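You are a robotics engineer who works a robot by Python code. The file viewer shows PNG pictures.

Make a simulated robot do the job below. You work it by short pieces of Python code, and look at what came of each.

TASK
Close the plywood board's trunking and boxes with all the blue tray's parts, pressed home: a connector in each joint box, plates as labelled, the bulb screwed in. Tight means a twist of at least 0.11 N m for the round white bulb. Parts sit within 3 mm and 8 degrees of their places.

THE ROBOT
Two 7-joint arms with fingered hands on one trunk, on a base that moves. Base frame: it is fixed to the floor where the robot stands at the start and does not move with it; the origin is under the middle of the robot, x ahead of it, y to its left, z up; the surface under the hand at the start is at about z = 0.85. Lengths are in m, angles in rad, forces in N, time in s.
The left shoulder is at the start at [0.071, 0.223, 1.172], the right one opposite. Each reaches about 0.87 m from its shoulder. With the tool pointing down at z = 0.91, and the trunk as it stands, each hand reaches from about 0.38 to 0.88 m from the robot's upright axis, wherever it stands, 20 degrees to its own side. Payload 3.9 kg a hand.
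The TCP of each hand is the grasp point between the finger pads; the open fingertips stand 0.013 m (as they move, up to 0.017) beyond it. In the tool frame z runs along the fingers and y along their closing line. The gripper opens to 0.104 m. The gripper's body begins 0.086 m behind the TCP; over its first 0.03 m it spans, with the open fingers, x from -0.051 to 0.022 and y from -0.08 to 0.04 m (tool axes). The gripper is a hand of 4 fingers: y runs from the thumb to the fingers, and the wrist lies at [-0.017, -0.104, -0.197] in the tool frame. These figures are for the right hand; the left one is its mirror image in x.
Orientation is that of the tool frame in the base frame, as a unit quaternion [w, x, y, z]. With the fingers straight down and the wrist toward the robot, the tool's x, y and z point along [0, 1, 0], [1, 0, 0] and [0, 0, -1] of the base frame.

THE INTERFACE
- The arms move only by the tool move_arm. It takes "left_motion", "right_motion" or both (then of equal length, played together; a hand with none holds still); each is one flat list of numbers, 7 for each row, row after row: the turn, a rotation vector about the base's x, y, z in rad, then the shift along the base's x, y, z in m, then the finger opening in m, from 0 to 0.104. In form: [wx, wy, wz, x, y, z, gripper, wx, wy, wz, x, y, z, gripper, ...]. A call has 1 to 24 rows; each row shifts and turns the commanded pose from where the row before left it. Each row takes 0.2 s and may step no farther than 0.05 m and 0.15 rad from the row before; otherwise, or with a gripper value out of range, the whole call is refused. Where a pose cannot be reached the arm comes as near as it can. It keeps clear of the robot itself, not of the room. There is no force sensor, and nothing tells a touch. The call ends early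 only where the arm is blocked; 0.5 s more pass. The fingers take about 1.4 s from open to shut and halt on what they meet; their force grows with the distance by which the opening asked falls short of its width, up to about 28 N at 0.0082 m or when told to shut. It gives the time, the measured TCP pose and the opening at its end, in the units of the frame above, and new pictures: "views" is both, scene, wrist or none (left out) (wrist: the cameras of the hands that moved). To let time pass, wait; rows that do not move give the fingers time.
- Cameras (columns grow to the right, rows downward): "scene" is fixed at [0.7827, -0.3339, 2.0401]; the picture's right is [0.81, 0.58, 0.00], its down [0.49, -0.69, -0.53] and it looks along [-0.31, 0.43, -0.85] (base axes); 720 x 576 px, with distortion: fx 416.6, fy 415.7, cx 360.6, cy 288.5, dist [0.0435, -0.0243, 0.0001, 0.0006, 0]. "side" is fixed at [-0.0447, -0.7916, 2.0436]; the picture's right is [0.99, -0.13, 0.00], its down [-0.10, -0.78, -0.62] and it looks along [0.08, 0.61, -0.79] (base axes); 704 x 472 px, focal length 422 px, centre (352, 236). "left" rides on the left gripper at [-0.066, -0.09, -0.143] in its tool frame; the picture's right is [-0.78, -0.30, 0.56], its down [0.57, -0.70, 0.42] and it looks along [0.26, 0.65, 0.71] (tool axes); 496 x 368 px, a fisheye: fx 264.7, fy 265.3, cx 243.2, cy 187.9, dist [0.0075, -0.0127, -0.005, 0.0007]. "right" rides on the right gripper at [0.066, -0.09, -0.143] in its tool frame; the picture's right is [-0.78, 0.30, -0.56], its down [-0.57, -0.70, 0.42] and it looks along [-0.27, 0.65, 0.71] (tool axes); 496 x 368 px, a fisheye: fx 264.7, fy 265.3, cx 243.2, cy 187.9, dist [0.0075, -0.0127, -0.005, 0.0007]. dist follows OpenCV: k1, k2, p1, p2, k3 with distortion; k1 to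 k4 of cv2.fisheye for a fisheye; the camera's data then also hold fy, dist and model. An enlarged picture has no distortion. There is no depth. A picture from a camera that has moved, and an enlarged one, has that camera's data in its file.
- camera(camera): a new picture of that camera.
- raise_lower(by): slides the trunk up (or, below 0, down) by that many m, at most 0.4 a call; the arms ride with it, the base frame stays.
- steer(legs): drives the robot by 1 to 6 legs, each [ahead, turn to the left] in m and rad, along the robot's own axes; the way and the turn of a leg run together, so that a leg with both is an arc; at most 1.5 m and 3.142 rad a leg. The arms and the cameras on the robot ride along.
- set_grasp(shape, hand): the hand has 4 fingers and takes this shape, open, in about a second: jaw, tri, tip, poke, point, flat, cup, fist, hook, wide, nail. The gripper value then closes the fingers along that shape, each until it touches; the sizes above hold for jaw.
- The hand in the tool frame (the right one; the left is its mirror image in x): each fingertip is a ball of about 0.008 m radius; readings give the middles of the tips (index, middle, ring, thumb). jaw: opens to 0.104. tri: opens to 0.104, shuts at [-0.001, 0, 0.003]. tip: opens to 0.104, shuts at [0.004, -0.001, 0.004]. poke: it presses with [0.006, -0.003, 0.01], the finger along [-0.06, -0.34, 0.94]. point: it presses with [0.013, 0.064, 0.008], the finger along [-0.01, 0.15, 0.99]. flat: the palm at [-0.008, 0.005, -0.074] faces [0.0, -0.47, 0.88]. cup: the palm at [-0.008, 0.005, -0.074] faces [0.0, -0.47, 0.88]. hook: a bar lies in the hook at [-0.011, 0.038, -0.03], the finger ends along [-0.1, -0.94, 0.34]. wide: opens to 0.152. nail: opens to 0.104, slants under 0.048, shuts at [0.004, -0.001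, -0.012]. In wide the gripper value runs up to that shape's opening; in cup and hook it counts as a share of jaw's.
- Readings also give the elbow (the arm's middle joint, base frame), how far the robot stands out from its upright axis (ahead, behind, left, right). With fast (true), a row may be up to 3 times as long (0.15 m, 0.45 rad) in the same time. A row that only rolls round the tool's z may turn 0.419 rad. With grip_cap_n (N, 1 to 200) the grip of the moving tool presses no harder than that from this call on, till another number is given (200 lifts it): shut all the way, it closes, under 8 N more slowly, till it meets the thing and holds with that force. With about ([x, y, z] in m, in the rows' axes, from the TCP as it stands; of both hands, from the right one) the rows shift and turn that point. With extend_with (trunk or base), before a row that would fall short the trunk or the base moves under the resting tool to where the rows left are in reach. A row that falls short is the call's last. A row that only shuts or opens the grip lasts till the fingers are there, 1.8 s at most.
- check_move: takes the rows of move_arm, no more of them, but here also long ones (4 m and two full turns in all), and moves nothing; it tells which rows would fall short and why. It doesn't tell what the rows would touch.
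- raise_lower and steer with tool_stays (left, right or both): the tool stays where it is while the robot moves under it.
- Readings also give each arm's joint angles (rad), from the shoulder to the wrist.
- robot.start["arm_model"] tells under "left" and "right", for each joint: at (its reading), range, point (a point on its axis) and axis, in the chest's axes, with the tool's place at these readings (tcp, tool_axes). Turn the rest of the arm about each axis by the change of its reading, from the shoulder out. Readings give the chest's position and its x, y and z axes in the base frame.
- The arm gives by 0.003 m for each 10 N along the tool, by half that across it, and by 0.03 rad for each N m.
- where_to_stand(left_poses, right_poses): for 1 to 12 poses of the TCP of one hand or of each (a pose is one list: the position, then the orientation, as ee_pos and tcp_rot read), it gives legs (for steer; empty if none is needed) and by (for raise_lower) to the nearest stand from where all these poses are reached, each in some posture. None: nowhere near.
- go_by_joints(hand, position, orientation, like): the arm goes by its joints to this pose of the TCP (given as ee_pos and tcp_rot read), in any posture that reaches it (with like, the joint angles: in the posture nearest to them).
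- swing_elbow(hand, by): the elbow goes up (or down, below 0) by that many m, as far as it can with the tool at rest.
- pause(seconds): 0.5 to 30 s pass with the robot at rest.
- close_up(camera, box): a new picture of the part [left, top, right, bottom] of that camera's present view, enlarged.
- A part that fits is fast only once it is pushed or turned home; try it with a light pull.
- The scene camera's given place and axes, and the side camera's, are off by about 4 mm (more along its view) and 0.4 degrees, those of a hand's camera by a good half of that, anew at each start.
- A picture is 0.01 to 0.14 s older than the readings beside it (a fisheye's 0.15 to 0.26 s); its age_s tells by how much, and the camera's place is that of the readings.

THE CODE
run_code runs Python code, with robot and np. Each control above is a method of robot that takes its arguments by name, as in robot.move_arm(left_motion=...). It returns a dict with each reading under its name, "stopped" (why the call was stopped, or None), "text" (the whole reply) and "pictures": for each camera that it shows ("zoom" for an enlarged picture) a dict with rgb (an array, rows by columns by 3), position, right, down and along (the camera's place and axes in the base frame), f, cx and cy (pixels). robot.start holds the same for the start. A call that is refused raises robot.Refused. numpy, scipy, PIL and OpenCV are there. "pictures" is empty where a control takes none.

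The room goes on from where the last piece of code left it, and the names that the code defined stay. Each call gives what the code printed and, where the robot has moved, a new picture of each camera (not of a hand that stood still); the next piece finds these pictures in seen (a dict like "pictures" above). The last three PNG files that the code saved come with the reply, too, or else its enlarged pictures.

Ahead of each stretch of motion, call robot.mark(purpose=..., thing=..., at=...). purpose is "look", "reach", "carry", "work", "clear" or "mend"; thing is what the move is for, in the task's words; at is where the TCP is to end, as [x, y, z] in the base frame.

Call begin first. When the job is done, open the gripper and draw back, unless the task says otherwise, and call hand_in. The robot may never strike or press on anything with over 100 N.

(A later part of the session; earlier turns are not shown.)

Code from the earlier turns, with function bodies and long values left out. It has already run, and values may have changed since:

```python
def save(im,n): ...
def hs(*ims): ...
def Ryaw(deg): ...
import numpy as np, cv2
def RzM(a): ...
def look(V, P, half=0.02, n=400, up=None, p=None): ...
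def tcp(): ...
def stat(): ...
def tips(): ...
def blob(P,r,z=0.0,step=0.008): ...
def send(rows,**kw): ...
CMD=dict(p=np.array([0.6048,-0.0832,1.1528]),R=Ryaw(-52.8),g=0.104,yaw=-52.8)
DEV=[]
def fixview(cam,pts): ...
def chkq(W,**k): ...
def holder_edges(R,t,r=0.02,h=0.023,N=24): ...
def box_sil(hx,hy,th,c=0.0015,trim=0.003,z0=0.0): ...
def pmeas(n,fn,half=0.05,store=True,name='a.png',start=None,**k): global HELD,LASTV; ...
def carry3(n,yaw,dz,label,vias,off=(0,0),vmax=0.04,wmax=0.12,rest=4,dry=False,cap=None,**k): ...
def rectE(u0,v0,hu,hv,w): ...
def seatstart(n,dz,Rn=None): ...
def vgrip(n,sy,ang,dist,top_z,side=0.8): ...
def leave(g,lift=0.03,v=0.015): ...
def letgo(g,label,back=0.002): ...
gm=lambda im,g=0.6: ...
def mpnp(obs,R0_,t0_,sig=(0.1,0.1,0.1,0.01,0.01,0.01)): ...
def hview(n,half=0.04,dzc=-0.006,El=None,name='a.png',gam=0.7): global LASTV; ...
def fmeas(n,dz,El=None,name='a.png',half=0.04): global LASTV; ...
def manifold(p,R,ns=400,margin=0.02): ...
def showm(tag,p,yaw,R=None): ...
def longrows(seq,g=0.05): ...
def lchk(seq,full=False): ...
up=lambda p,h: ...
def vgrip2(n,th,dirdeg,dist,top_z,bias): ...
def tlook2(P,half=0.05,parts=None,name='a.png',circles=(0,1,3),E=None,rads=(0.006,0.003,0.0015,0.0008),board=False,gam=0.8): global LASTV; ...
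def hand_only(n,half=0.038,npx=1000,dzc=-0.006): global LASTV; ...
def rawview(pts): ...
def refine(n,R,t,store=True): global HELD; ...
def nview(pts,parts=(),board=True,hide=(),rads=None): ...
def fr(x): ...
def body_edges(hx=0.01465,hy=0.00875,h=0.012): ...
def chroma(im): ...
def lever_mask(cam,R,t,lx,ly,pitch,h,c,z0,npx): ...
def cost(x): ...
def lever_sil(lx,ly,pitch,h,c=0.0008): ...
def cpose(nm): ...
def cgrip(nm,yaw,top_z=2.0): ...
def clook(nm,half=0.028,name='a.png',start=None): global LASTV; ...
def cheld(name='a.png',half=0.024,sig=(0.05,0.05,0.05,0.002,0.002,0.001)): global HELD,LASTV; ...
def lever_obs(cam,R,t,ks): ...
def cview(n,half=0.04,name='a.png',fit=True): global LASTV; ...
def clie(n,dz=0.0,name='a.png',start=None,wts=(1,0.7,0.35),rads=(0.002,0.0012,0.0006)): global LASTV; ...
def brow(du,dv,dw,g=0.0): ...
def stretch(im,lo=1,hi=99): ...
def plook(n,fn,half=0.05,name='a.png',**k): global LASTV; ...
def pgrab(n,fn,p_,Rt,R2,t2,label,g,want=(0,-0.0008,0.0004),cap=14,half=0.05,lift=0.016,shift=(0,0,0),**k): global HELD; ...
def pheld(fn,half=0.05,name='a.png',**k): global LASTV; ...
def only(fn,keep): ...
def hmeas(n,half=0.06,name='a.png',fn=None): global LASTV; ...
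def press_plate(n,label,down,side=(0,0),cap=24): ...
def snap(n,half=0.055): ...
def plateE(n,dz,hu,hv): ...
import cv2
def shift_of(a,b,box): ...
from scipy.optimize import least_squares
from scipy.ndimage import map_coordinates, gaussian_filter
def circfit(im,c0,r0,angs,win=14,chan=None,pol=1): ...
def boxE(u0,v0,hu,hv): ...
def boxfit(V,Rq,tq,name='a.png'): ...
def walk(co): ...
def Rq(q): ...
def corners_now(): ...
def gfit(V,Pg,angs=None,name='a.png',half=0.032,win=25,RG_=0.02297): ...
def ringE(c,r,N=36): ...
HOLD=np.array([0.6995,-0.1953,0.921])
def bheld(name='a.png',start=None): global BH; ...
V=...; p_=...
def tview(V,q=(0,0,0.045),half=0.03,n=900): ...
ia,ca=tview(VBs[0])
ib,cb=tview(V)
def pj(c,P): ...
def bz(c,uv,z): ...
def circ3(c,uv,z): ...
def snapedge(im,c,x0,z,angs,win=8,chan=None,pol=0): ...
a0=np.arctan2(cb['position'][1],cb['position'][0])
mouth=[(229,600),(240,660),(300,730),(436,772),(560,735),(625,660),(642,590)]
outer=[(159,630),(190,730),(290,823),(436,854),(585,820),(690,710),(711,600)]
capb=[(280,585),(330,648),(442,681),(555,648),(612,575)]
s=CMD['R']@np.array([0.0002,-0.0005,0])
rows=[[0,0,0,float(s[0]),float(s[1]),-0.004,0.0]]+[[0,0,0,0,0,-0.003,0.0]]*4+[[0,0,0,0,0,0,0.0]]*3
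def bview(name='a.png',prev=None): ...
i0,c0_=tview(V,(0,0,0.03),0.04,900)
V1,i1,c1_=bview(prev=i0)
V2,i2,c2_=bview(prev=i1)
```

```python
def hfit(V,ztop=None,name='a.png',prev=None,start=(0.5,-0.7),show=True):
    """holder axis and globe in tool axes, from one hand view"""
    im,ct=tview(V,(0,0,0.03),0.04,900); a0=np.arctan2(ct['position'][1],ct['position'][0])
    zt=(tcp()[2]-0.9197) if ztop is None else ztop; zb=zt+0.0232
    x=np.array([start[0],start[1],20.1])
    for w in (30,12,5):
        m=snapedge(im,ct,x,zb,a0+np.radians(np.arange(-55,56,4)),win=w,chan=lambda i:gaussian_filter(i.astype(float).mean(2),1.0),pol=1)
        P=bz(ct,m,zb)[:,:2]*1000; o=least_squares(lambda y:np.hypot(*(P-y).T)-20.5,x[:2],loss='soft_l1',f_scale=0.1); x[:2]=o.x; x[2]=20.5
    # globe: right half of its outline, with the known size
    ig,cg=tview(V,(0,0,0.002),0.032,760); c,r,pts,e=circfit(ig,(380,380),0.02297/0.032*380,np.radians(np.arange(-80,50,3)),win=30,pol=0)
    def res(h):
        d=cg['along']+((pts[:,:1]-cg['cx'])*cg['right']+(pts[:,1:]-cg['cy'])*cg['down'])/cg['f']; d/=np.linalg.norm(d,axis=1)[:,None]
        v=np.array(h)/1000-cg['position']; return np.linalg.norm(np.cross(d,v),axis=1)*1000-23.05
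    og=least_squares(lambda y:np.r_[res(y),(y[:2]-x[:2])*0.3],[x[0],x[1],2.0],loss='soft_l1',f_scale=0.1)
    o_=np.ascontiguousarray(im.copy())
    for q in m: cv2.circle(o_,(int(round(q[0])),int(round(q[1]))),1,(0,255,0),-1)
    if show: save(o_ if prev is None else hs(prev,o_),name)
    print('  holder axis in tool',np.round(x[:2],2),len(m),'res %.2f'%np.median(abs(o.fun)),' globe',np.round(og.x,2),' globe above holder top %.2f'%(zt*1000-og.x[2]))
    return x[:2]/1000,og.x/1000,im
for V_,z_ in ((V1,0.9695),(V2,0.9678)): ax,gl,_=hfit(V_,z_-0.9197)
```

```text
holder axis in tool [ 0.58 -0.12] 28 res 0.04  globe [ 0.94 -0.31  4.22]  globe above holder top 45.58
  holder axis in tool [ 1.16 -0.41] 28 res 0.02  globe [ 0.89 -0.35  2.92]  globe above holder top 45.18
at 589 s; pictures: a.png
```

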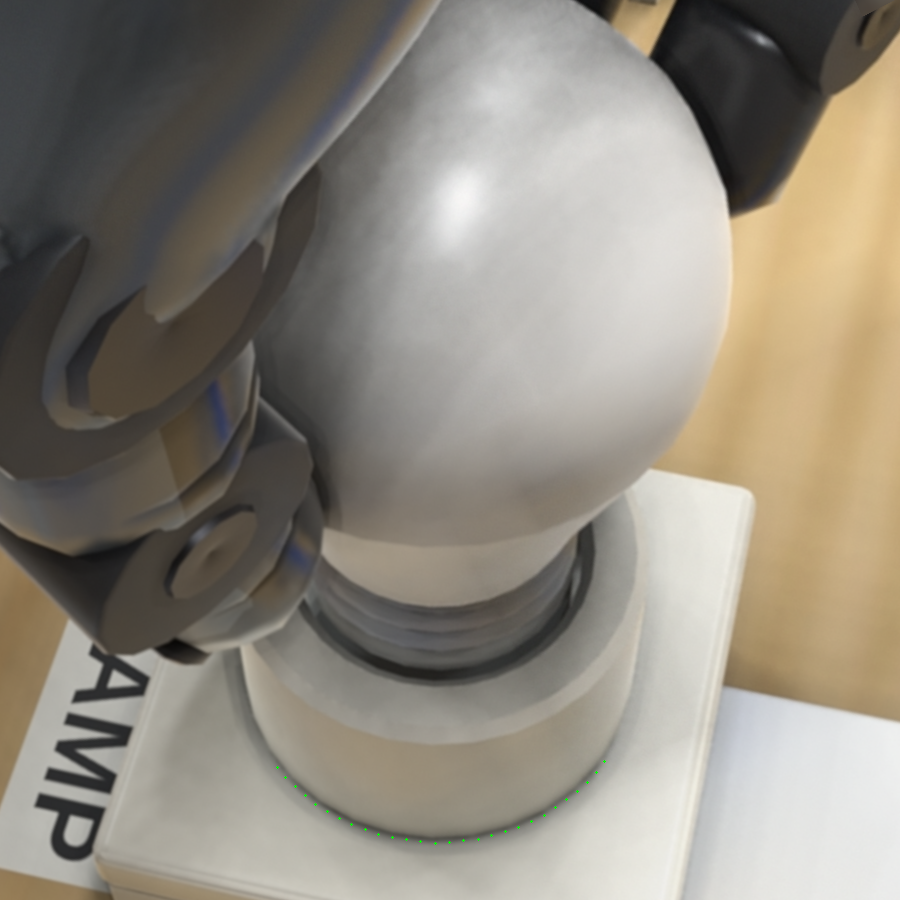

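```python
AX=np.array([0.0008,-0.0004,0.0])
def turn_rows(deg,dz,g,wmax=0.148,first=(0,0,0),ramp=True,ax=None):
    ax=AX if ax is None else ax
    a=np.radians(abs(deg)); n=int(np.ceil(a/wmax))
    w=np.ones(n)
    if ramp:
        while True:
            w=np.ones(n); w[0]=w[-1]=0.5
            if a/w.sum()<=wmax: break
            n+=1
    w=w/w.sum(); rows=[]; R=CMD['R'].copy()
    for i,f in enumerate(w):
        dR=RzM(np.radians(deg)*f); s=R@ax-dR@R@ax+np.array([0,0,dz*f])+(np.array(first) if i==0 else 0); R=dR@R
        rows.append([0,0,float(np.radians(deg)*f),float(s[0]),float(s[1]),float(s[2]),g if np.isscalar(g) else g[min(i,len(g)-1)]])
    return rows
def run_rows(rows,**k):
    t_=robot.check_move(left_motion=[x for r in rows[:24] for x in r])['text'].split('\n')[0]
    if 'every row' not in t_: print('NOT RUN:',t_); return False
    for i in range(0,len(rows),24): r=send(rows[i:i+24],**k)
    stat(); print('   dev',np.round(DEV[-1]*1000,1),'cmd yaw %.2f'%np.degrees(np.arctan2(CMD['R'][1,1],CMD['R'][0,1])),'CMD.yaw',CMD['yaw']); return True
robot.mark(purpose='work',thing='bulb, screwed in',at=[float(x) for x in up(CMD['p'],-0.001)])
rows=turn_rows(-100,-0.0010,0.0,first=(0,0,0.0012))+[[0,0,0,0,0,0,0.0]]
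if run_rows(rows,grip_cap_n=6):
    tips(); V3,i3,c3_=bview(); ax,gl,i3=hfit(V3,prev=i2)
```

```text
t 592.0 tcp [ 698.7 -194.6  967.5] yaw -25.01 tilt [ 0.09 -0.35] gap 37.1 q [ 0.27  0.25  0.26  1.99 -0.01 -1.69  0.3 ] elbow [0.39 0.02 0.94] chest z 1.205
   dev [-2.7  2.4  3. ] cmd yaw -25.00 CMD.yaw -25.000000000000284
tips [[-8.7, 25.4, 3.5], [11.5, 26.5, 3.4], [29.6, -3.3, -63.8], [0.6, -28.8, 2.9]]
  holder axis in tool [0.52 0.79] 22 res 0.03  globe [0.7  0.07 2.26]  globe above holder top 45.54
at 592 s; pictures: scene, left, side, a.png
```

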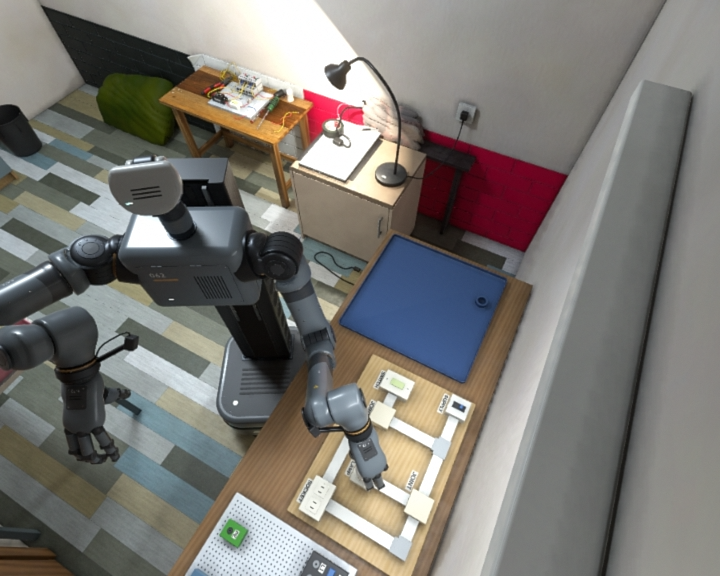

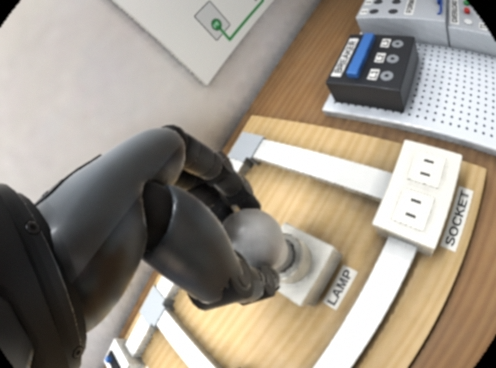

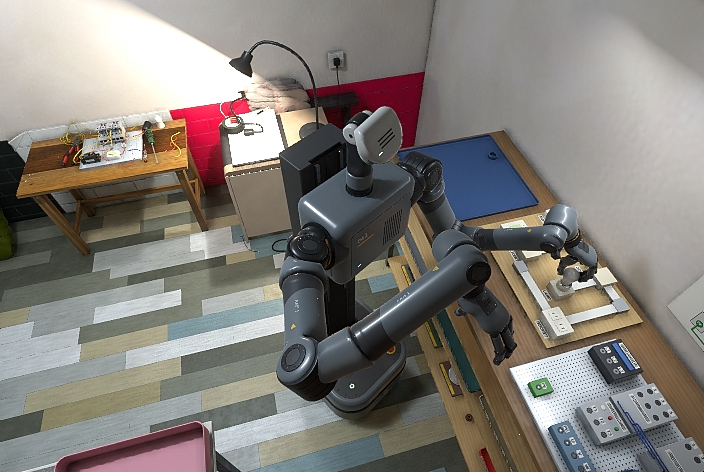

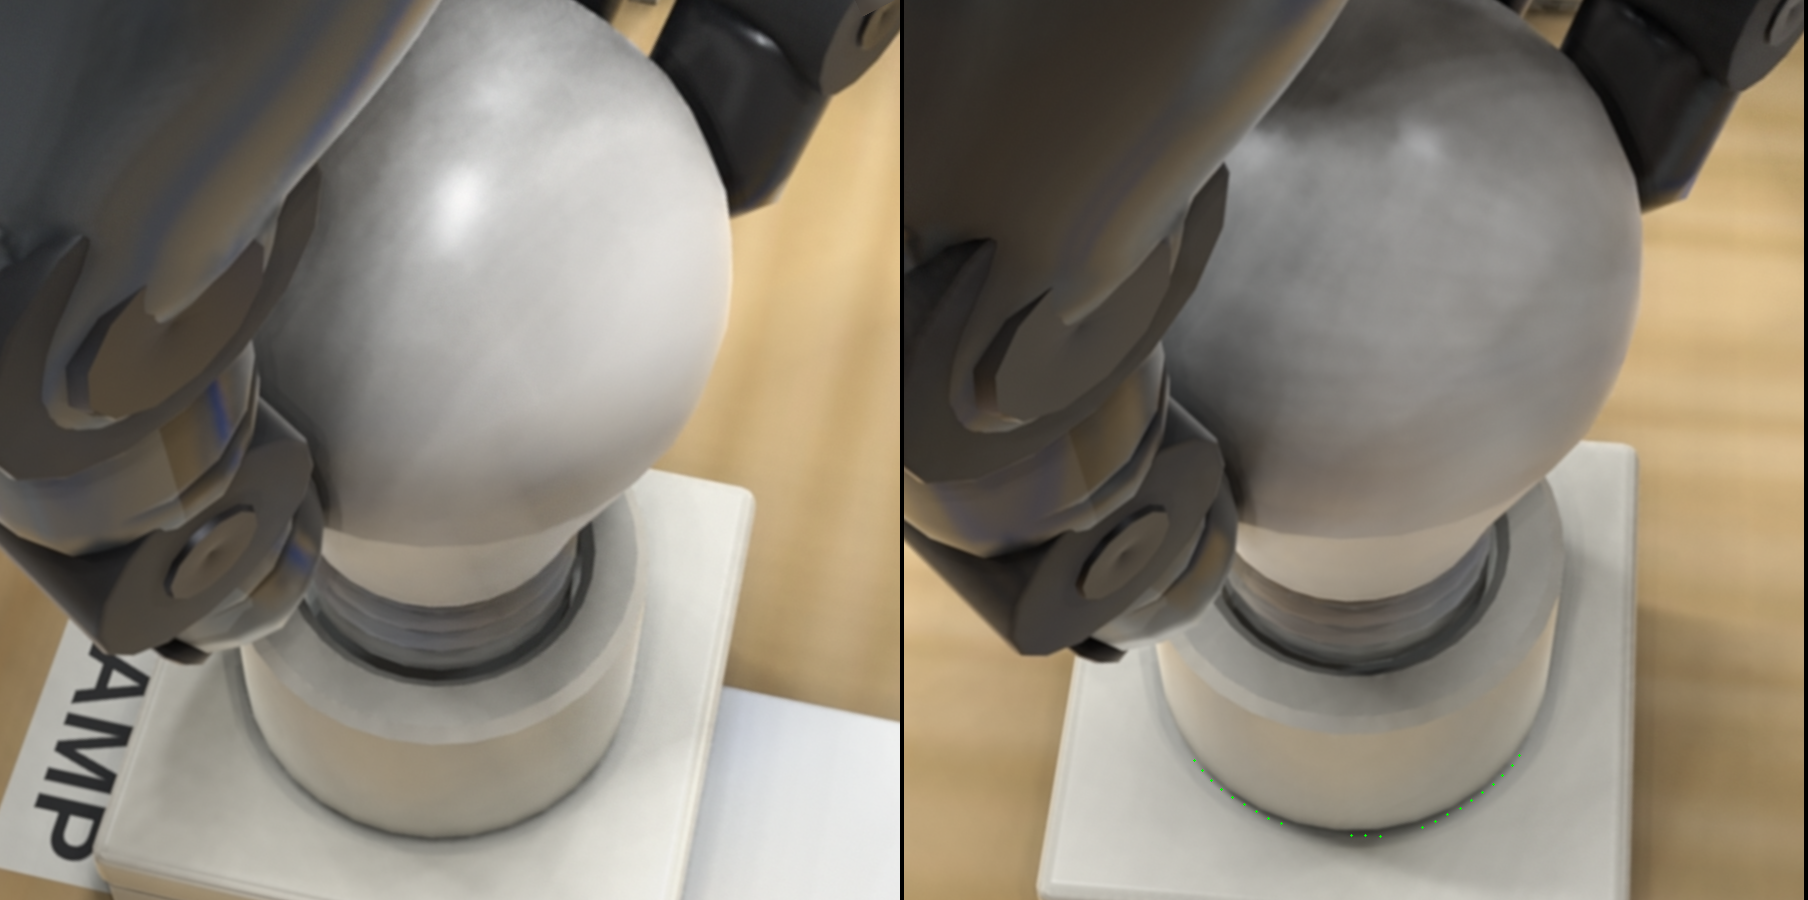

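```python
def sideglobe(z0,name=None):
    """globe height from the side camera, the globe being on the holder's axis"""
    Pg=np.array([HOLD[0],HOLD[1],z0]); W_=fixview('side',blob(Pg-np.array([0,0,0.015]),0.055))
    return look(W_,np.array([HOLD[0],HOLD[1],0.94]),0.05,660,up=(0,0,1))
s3,cs=sideglobe(0.965)
AX=np.array([0.0007,0.0001,0.0])
rows=turn_rows(-125,-0.0012,0.0)+[[0,0,0,0,0,0,0.0]]
if run_rows(rows,grip_cap_n=6):
    tips(); V4,i4,c4_=bview(); ax,gl,i4=hfit(V4,prev=i3)
    s4,cs=sideglobe(0.964); save(hs(s3,s4),'b.png')
```

```text
t 595.7 tcp [ 697.7 -193.7  966.2] yaw -149.75 tilt [-0.2   0.11] gap 37.0 q [ 0.6   1.09 -0.21  1.31  1.79 -1.83 -1.47] elbow [0.54 0.08 1.12] chest z 1.205
   dev [-3.8  2.1  2.9] cmd yaw -150.00 CMD.yaw -150.0000000000003
tips [[-9.5, 25.5, 3.9], [10.6, 25.3, 4.5], [29.6, -3.3, -63.8], [1.7, -29.8, 2.8]]
  holder axis in tool [2.3  0.63] 28 res 0.05  globe [1.54 0.12 2.3 ]  globe above holder top 44.20
at 596 s; pictures: scene, left, side, a.png, b.png
```

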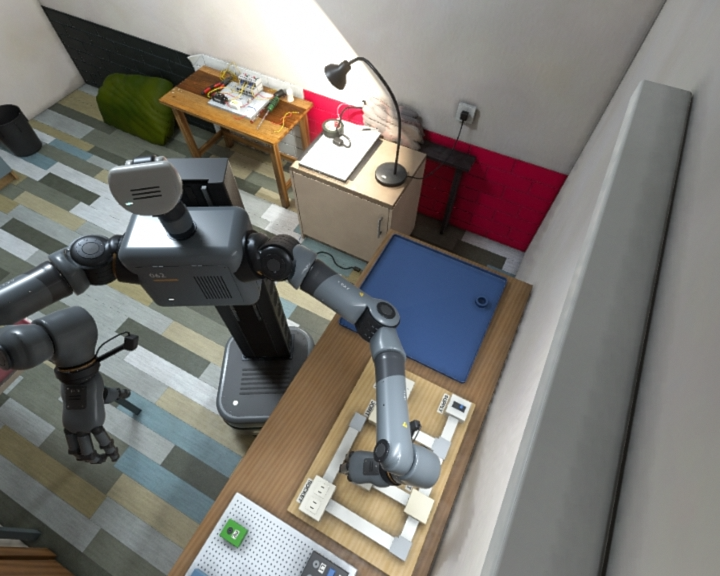

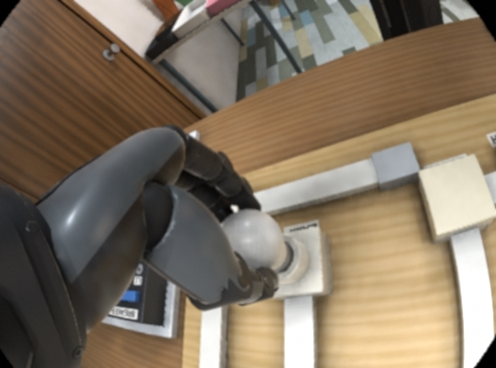

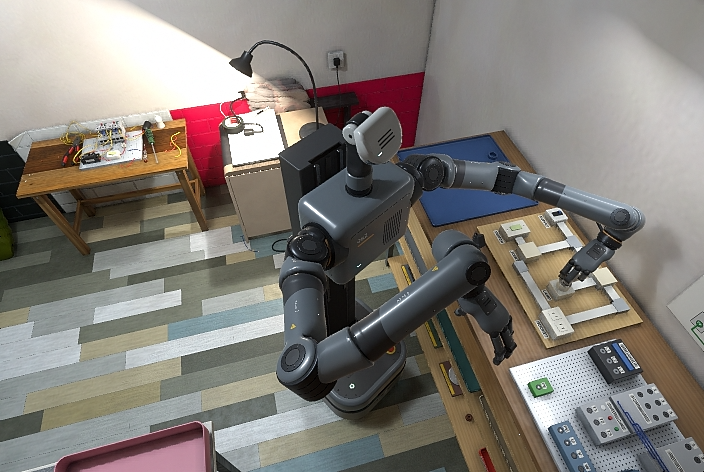

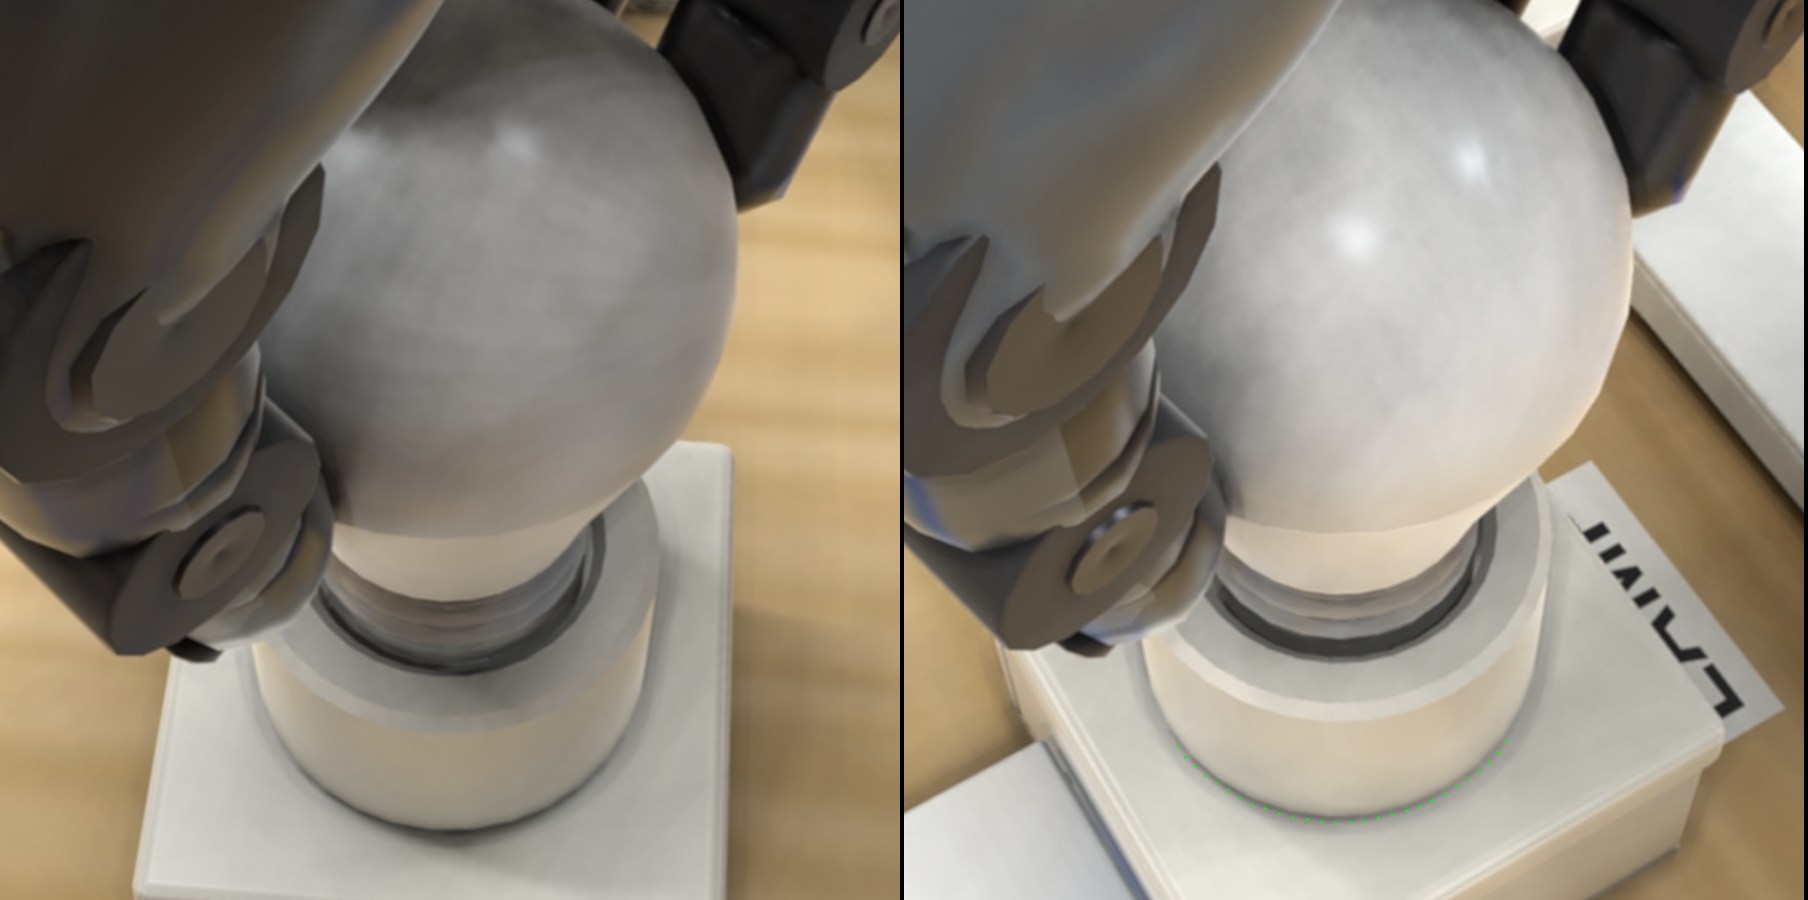

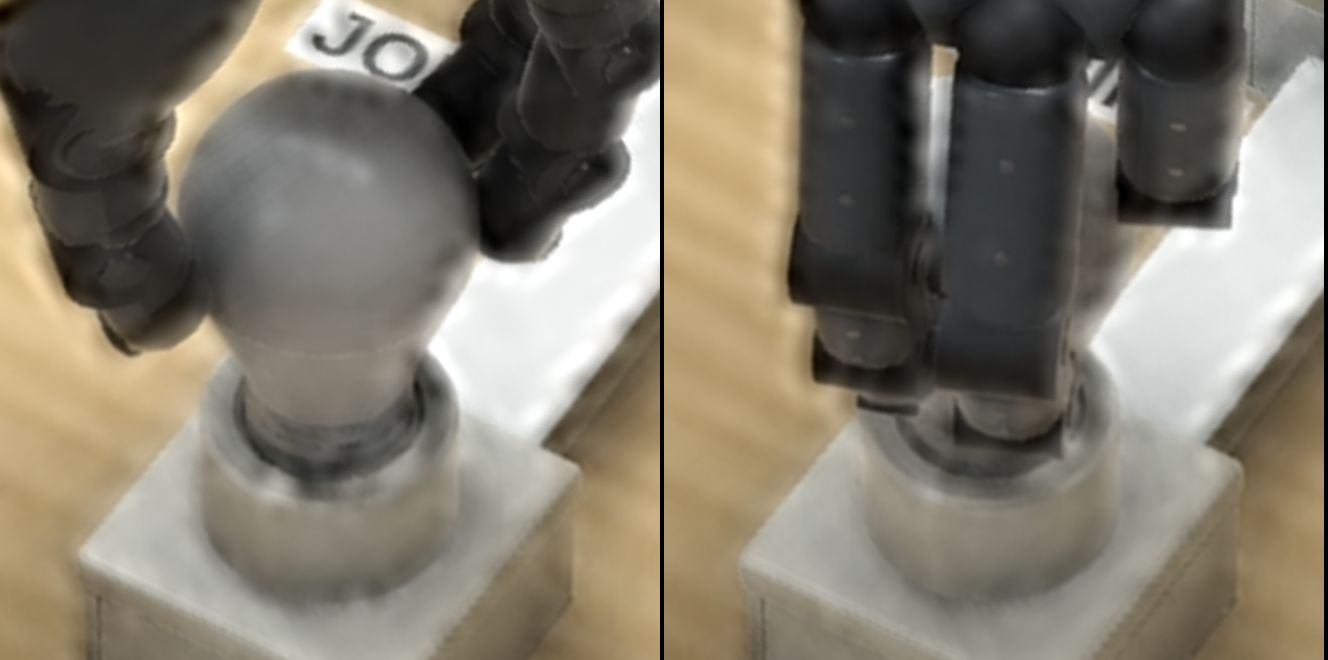

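```python
ACMD=[(-150,0.70215,-0.1976),(-25,0.7021,-0.19675),(75,0.7014,-0.1962)]
def acmd(y):
    A=np.array(ACMD); return np.array([np.interp(y,A[:,0],A[:,1]),np.interp(y,A[:,0],A[:,2])])
def back_rows(y1,z1,h=(0.0007,-0.0003),g=0.062,w=0.3):
    a=np.radians(y1-CMD['yaw']); n=int(np.ceil(a/w))+1; f=np.ones(n); f[0]=f[-1]=0.5; f/=f.sum()
    xy=acmd(y1)-(Ryaw(y1)@np.array([h[0],h[1],0]))[:2]; s=np.r_[xy,z1]-CMD['p']
    rows=[[0,0,0,0,0,float(s[2]),g],[0,0,0,0,0,0,g]]
    rows+=[[0,0,float(a*x),0,0,0,g] for x in f[:-1]]+[[0,0,float(a*f[-1]),0,0,0,0.056],[0,0,0,float(s[0]),float(s[1]),0,0.056]]
    return rows
print(CMD['p'])
robot.mark(purpose='reach',thing='bulb, a new grip for the next turn',at=[float(x) for x in up(CMD['p'],0.002)])
rows=back_rows(70,CMD['p'][2]+0.003)+[[0,0,0,0,0,0,0.056]]
if run_rows(rows):
    tips(); V5,i5,c5_=bview(); ax,gl,i5=hfit(V5,prev=i4)
    s5,cs=sideglobe(0.964); save(hs(s3,s5),'b.png')
```

```text
[ 0.7015 -0.1958  0.9633]
t 599.7 tcp [ 699.7 -193.5  965.4] yaw 70.08 tilt [0.13 0.09] gap 56.4 q [ 1.09  1.28 -1.19  1.7   1.32 -2.    2.76] elbow [0.56 0.05 1.21] chest z 1.204
   dev [-2.5  2.7 -0.9] cmd yaw 70.00 CMD.yaw 70.00000000000006
tips [[-10.5, 36.4, 3.9], [11.3, 36.1, 4.0], [29.7, -6.8, -53.8], [0.5, -36.3, 4.1]]
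  holder axis in tool [ 0.11 -0.04] 28 res 0.03  globe [-0.31 -0.83  1.64]  globe above holder top 44.06
at 600 s; pictures: scene, left, side, a.png, b.png
```

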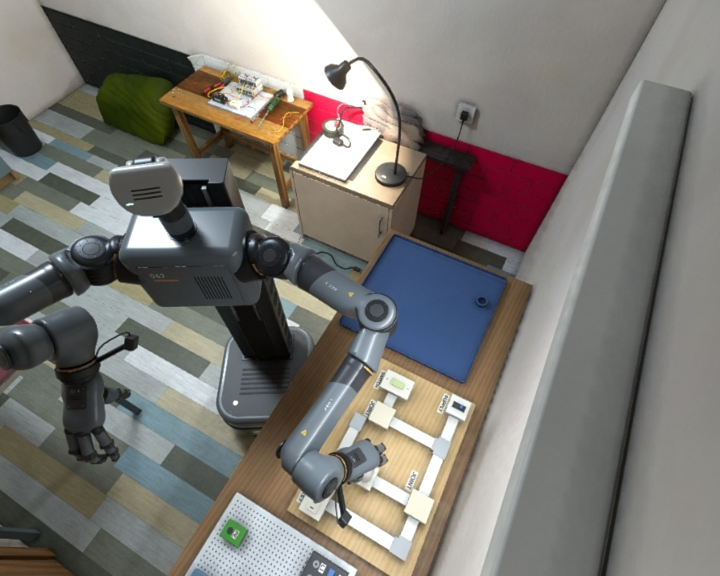

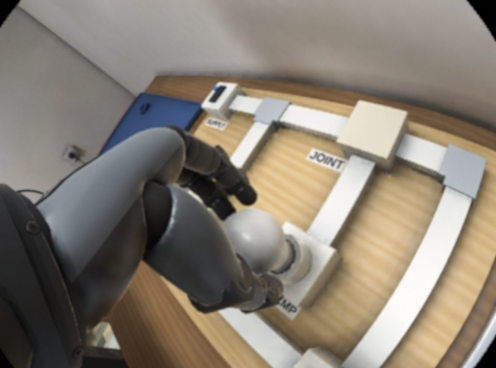

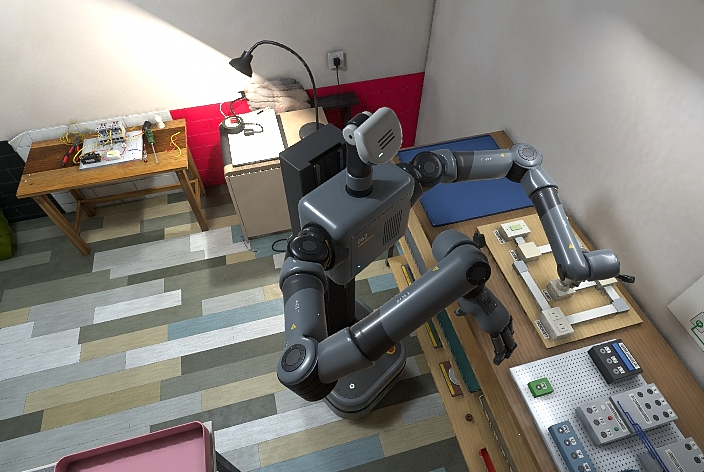

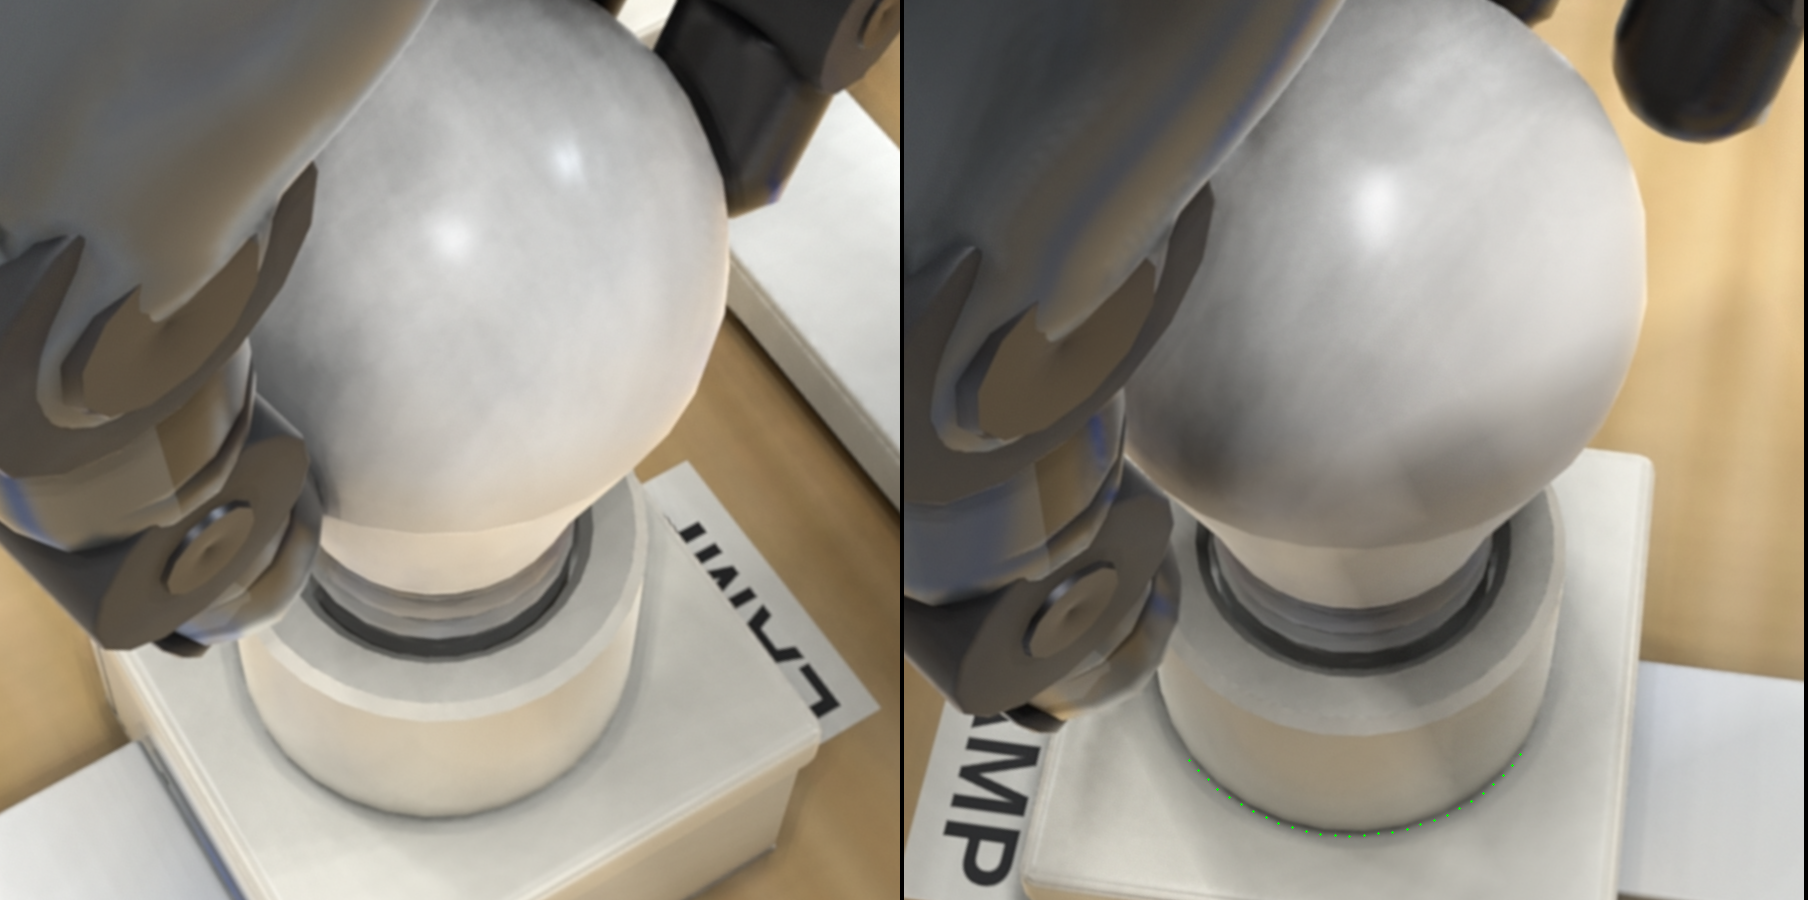

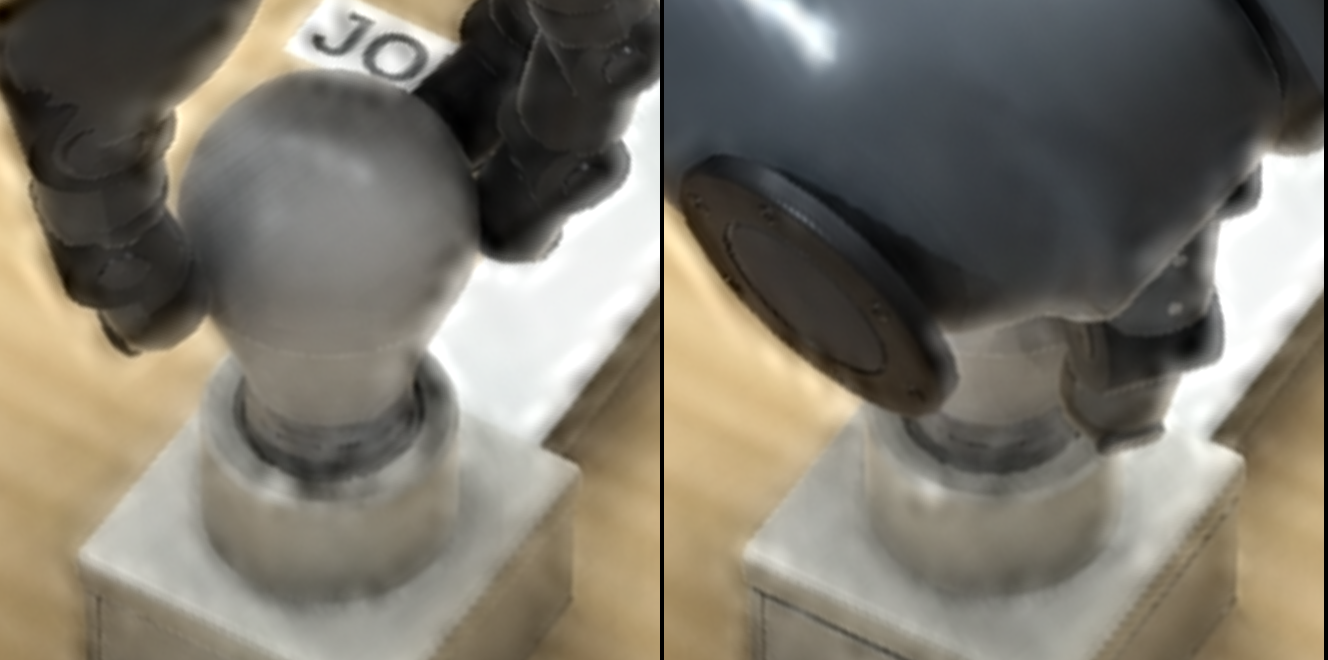

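```python
def stroke_rows(y1,dz,push=0.001,g=0.0,wmax=0.149):
    y0=CMD['yaw']; a=np.radians(y1-y0); n=int(np.ceil(abs(a)/wmax))+1; f=np.ones(n); f[0]=f[-1]=0.5; f/=f.sum()
    h=Ryaw(y0).T@np.r_[acmd(y0)-CMD['p'][:2],0]; ys=y0+np.r_[0,np.cumsum(f)]*(y1-y0)
    P=np.array([acmd(y)-(Ryaw(y)@h)[:2] for y in ys]); D=np.diff(P,axis=0)
    return [[0,0,float(a*f[i]),float(D[i,0]),float(D[i,1]),float(dz*f[i]-(push/2 if i<2 else 0)),g] for i in range(n)]
def collar(im,ct):
    """gap in the picture between the bulb's collar and the holder's outer foot, along the middle"""
    g=gaussian_filter(im.astype(float).mean(2),1.2)
    return g
robot.mark(purpose='work',thing='bulb, screwed in',at=[float(x) for x in up(CMD['p'],-0.002)])
rows=[[0,0,0,0,0,0.0005,0.0],[0,0,0,0,0,0,0.0],[0,0,0,0,0,0,0.0]]
send(rows,grip_cap_n=6); stat(); tips()
rows=stroke_rows(-150,-0.0022,push=0.001)
print(len(rows))
if run_rows(rows):
    tips(); V6,i6,c6_=bview(); ax,gl,i6=hfit(V6,prev=i4)
```

```text
t 601.6 tcp [ 698.2 -193.9  966.6] yaw 70.08 tilt [0.13 0.09] gap 37.8 q [ 1.12  1.28 -1.22  1.7   1.34 -1.99  2.76] elbow [0.56 0.05 1.21] chest z 1.202
tips [[-9.5, 25.7, 3.5], [11.1, 23.6, 4.0], [30.4, -5.3, -62.0], [-0.2, -30.1, 2.8]]
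27
t 607.9 tcp [ 699.7 -195.3  964. ] yaw -150.00 tilt [-0.2   0.11] gap 37.8 q [ 1.15  1.42 -1.24  1.27  2.37 -1.48 -1.68] elbow [0.55 0.09 1.24] chest z 1.203
   dev [-1.8  1.8  0.4] cmd yaw -150.00 CMD.yaw -149.9999999999999
tips [[-9.5, 25.7, 3.5], [11.1, 23.6, 4.0], [30.4, -4.7, -63.0], [-0.2, -30.1, 2.8]]
  holder axis in tool [1.71 0.09] 28 res 0.04  globe [ 0.65 -0.38  2.45]  globe above holder top 41.85
at 608 s; pictures: scene, left, side, a.png
```

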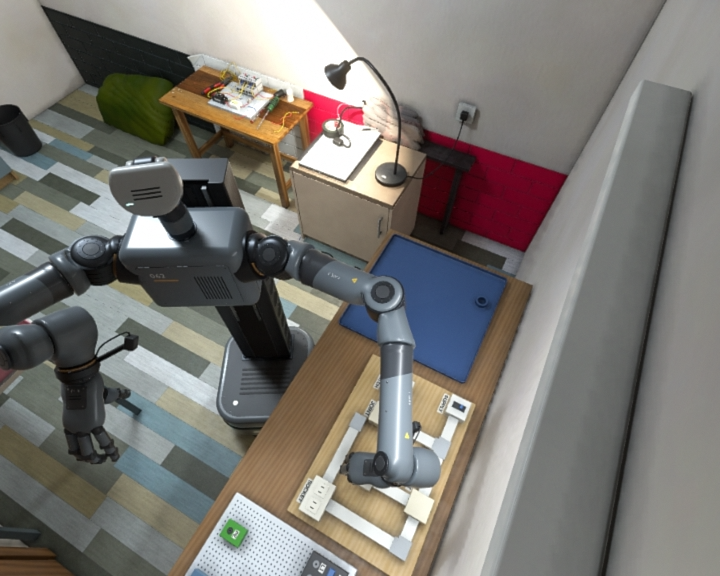

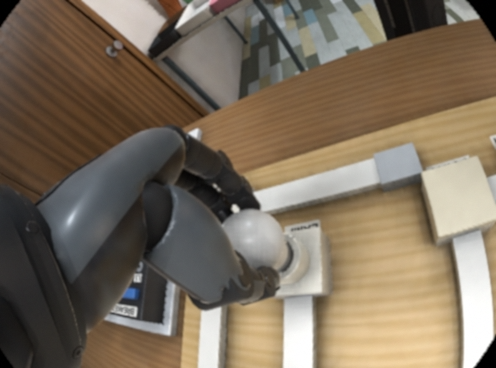

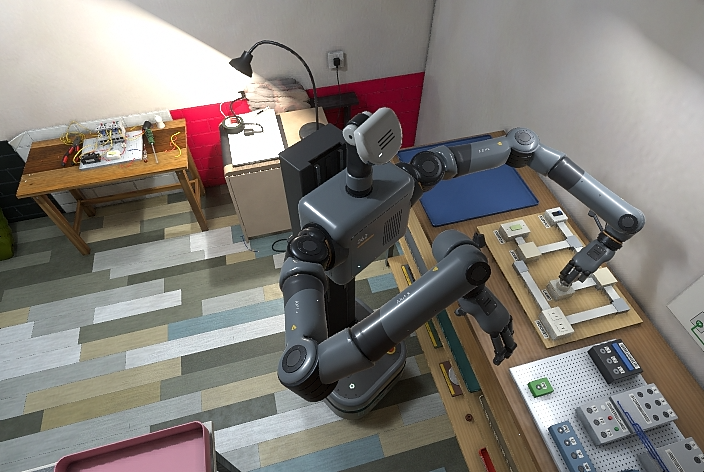

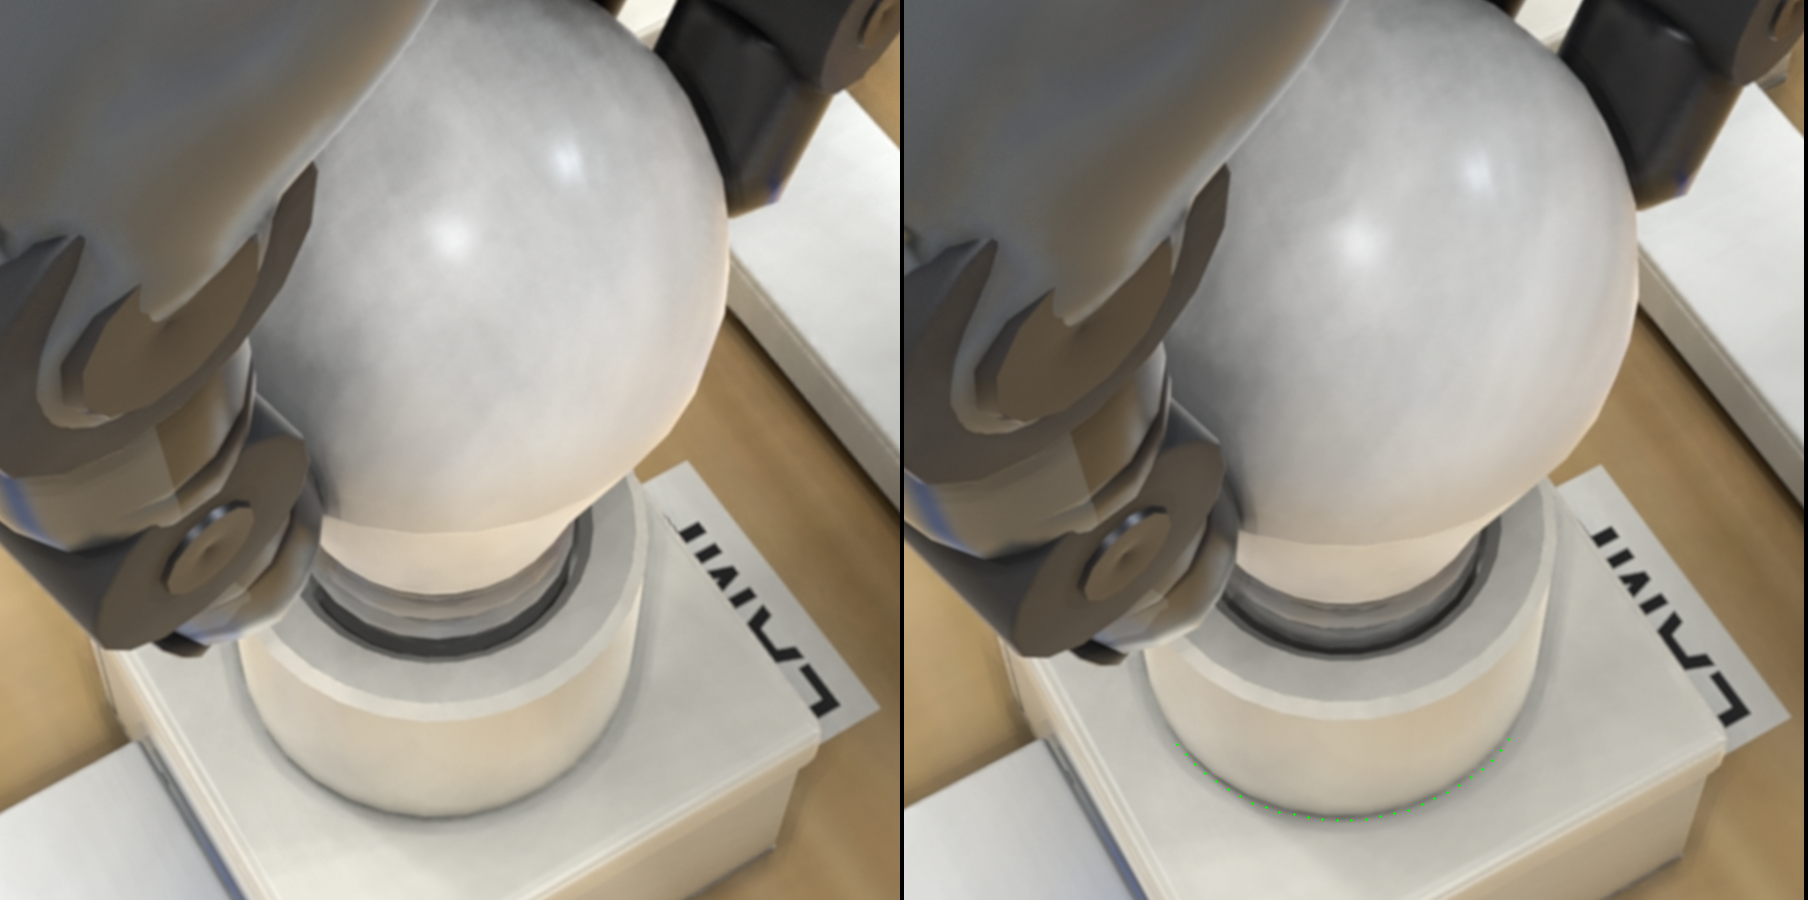

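```python
def stroke_rows(y1,dz,push=0.001,g=0.0,wmax=0.1495):
    y0=CMD['yaw']; a=np.radians(y1-y0); n=int(np.ceil(abs(a)/wmax)); f=np.ones(n)/n
    h=Ryaw(y0).T@np.r_[acmd(y0)-CMD['p'][:2],0]; ys=y0+np.r_[0,np.cumsum(f)]*(y1-y0)
    P=np.array([acmd(y)-(Ryaw(y)@h)[:2] for y in ys]); D=np.diff(P,axis=0)
    return [[0,0,float(a*f[i]),float(D[i,0]),float(D[i,1]),float(dz*f[i]-(push/2 if i<2 else 0)),g] for i in range(n)]
def cycle(y0=62,y1=-143,lift=0.001,dz=-0.0021,push=0.001,cap=6):
    robot.mark(purpose='reach',thing='bulb, a new grip for the next turn',at=[float(x) for x in up(CMD['p'],lift)])
    if not run_rows(back_rows(y0,CMD['p'][2]+lift,h=(0.0009,-0.0003))+[[0,0,0,0,0,0,0.0]]*2,grip_cap_n=cap): return False
    tips(); Va,ia,_=bview(); hfit(Va,show=False)
    robot.mark(purpose='work',thing='bulb, screwed in',at=[float(x) for x in up(CMD['p'],-0.002)])
    if not run_rows(stroke_rows(y1,dz,push=push)): return False
    tips(); Vb,ib,_=bview(); hfit(Vb,prev=ia); return Va,Vb
res3=cycle()
```

```text
t 613.1 tcp [ 700.3 -194.4  964.4] yaw 61.87 tilt [ 0.19 -0.17] gap 38.1 q [ 1.16  1.33 -1.31  1.77  1.29 -1.91  2.67] elbow [0.56 0.06 1.22] chest z 1.202
   dev [-2.1  2.  -0.2] cmd yaw 62.00 CMD.yaw 61.99999999999997
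tips [[-8.4, 26.2, 3.9], [11.1, 25.8, 3.8], [29.8, -7.1, -57.5], [-0.7, -28.3, 2.9]]
  holder axis in tool [1.26 0.48] 28 res 0.05  globe [0.67 0.6  2.42]  globe above holder top 42.28
t 618.3 tcp [ 699.3 -195.6  961.1] yaw -142.72 tilt [-0.31  0.15] gap 38.2 q [ 1.11  1.47 -1.22  1.33  2.38 -1.39 -1.59] elbow [0.55 0.1  1.24] chest z 1.204
   dev [-2.1  1.4 -0.4] cmd yaw -143.00 CMD.yaw -142.99999999999997
tips [[-8.7, 25.5, 4.0], [11.2, 23.7, 3.5], [29.4, -4.2, -63.8], [-0.7, -28.3, 2.9]]
  holder axis in tool [1.74 0.4 ] 25 res 0.06  globe [0.71 0.25 1.89]  globe above holder top 39.51
at 618 s; pictures: scene, left, side, a.png
```

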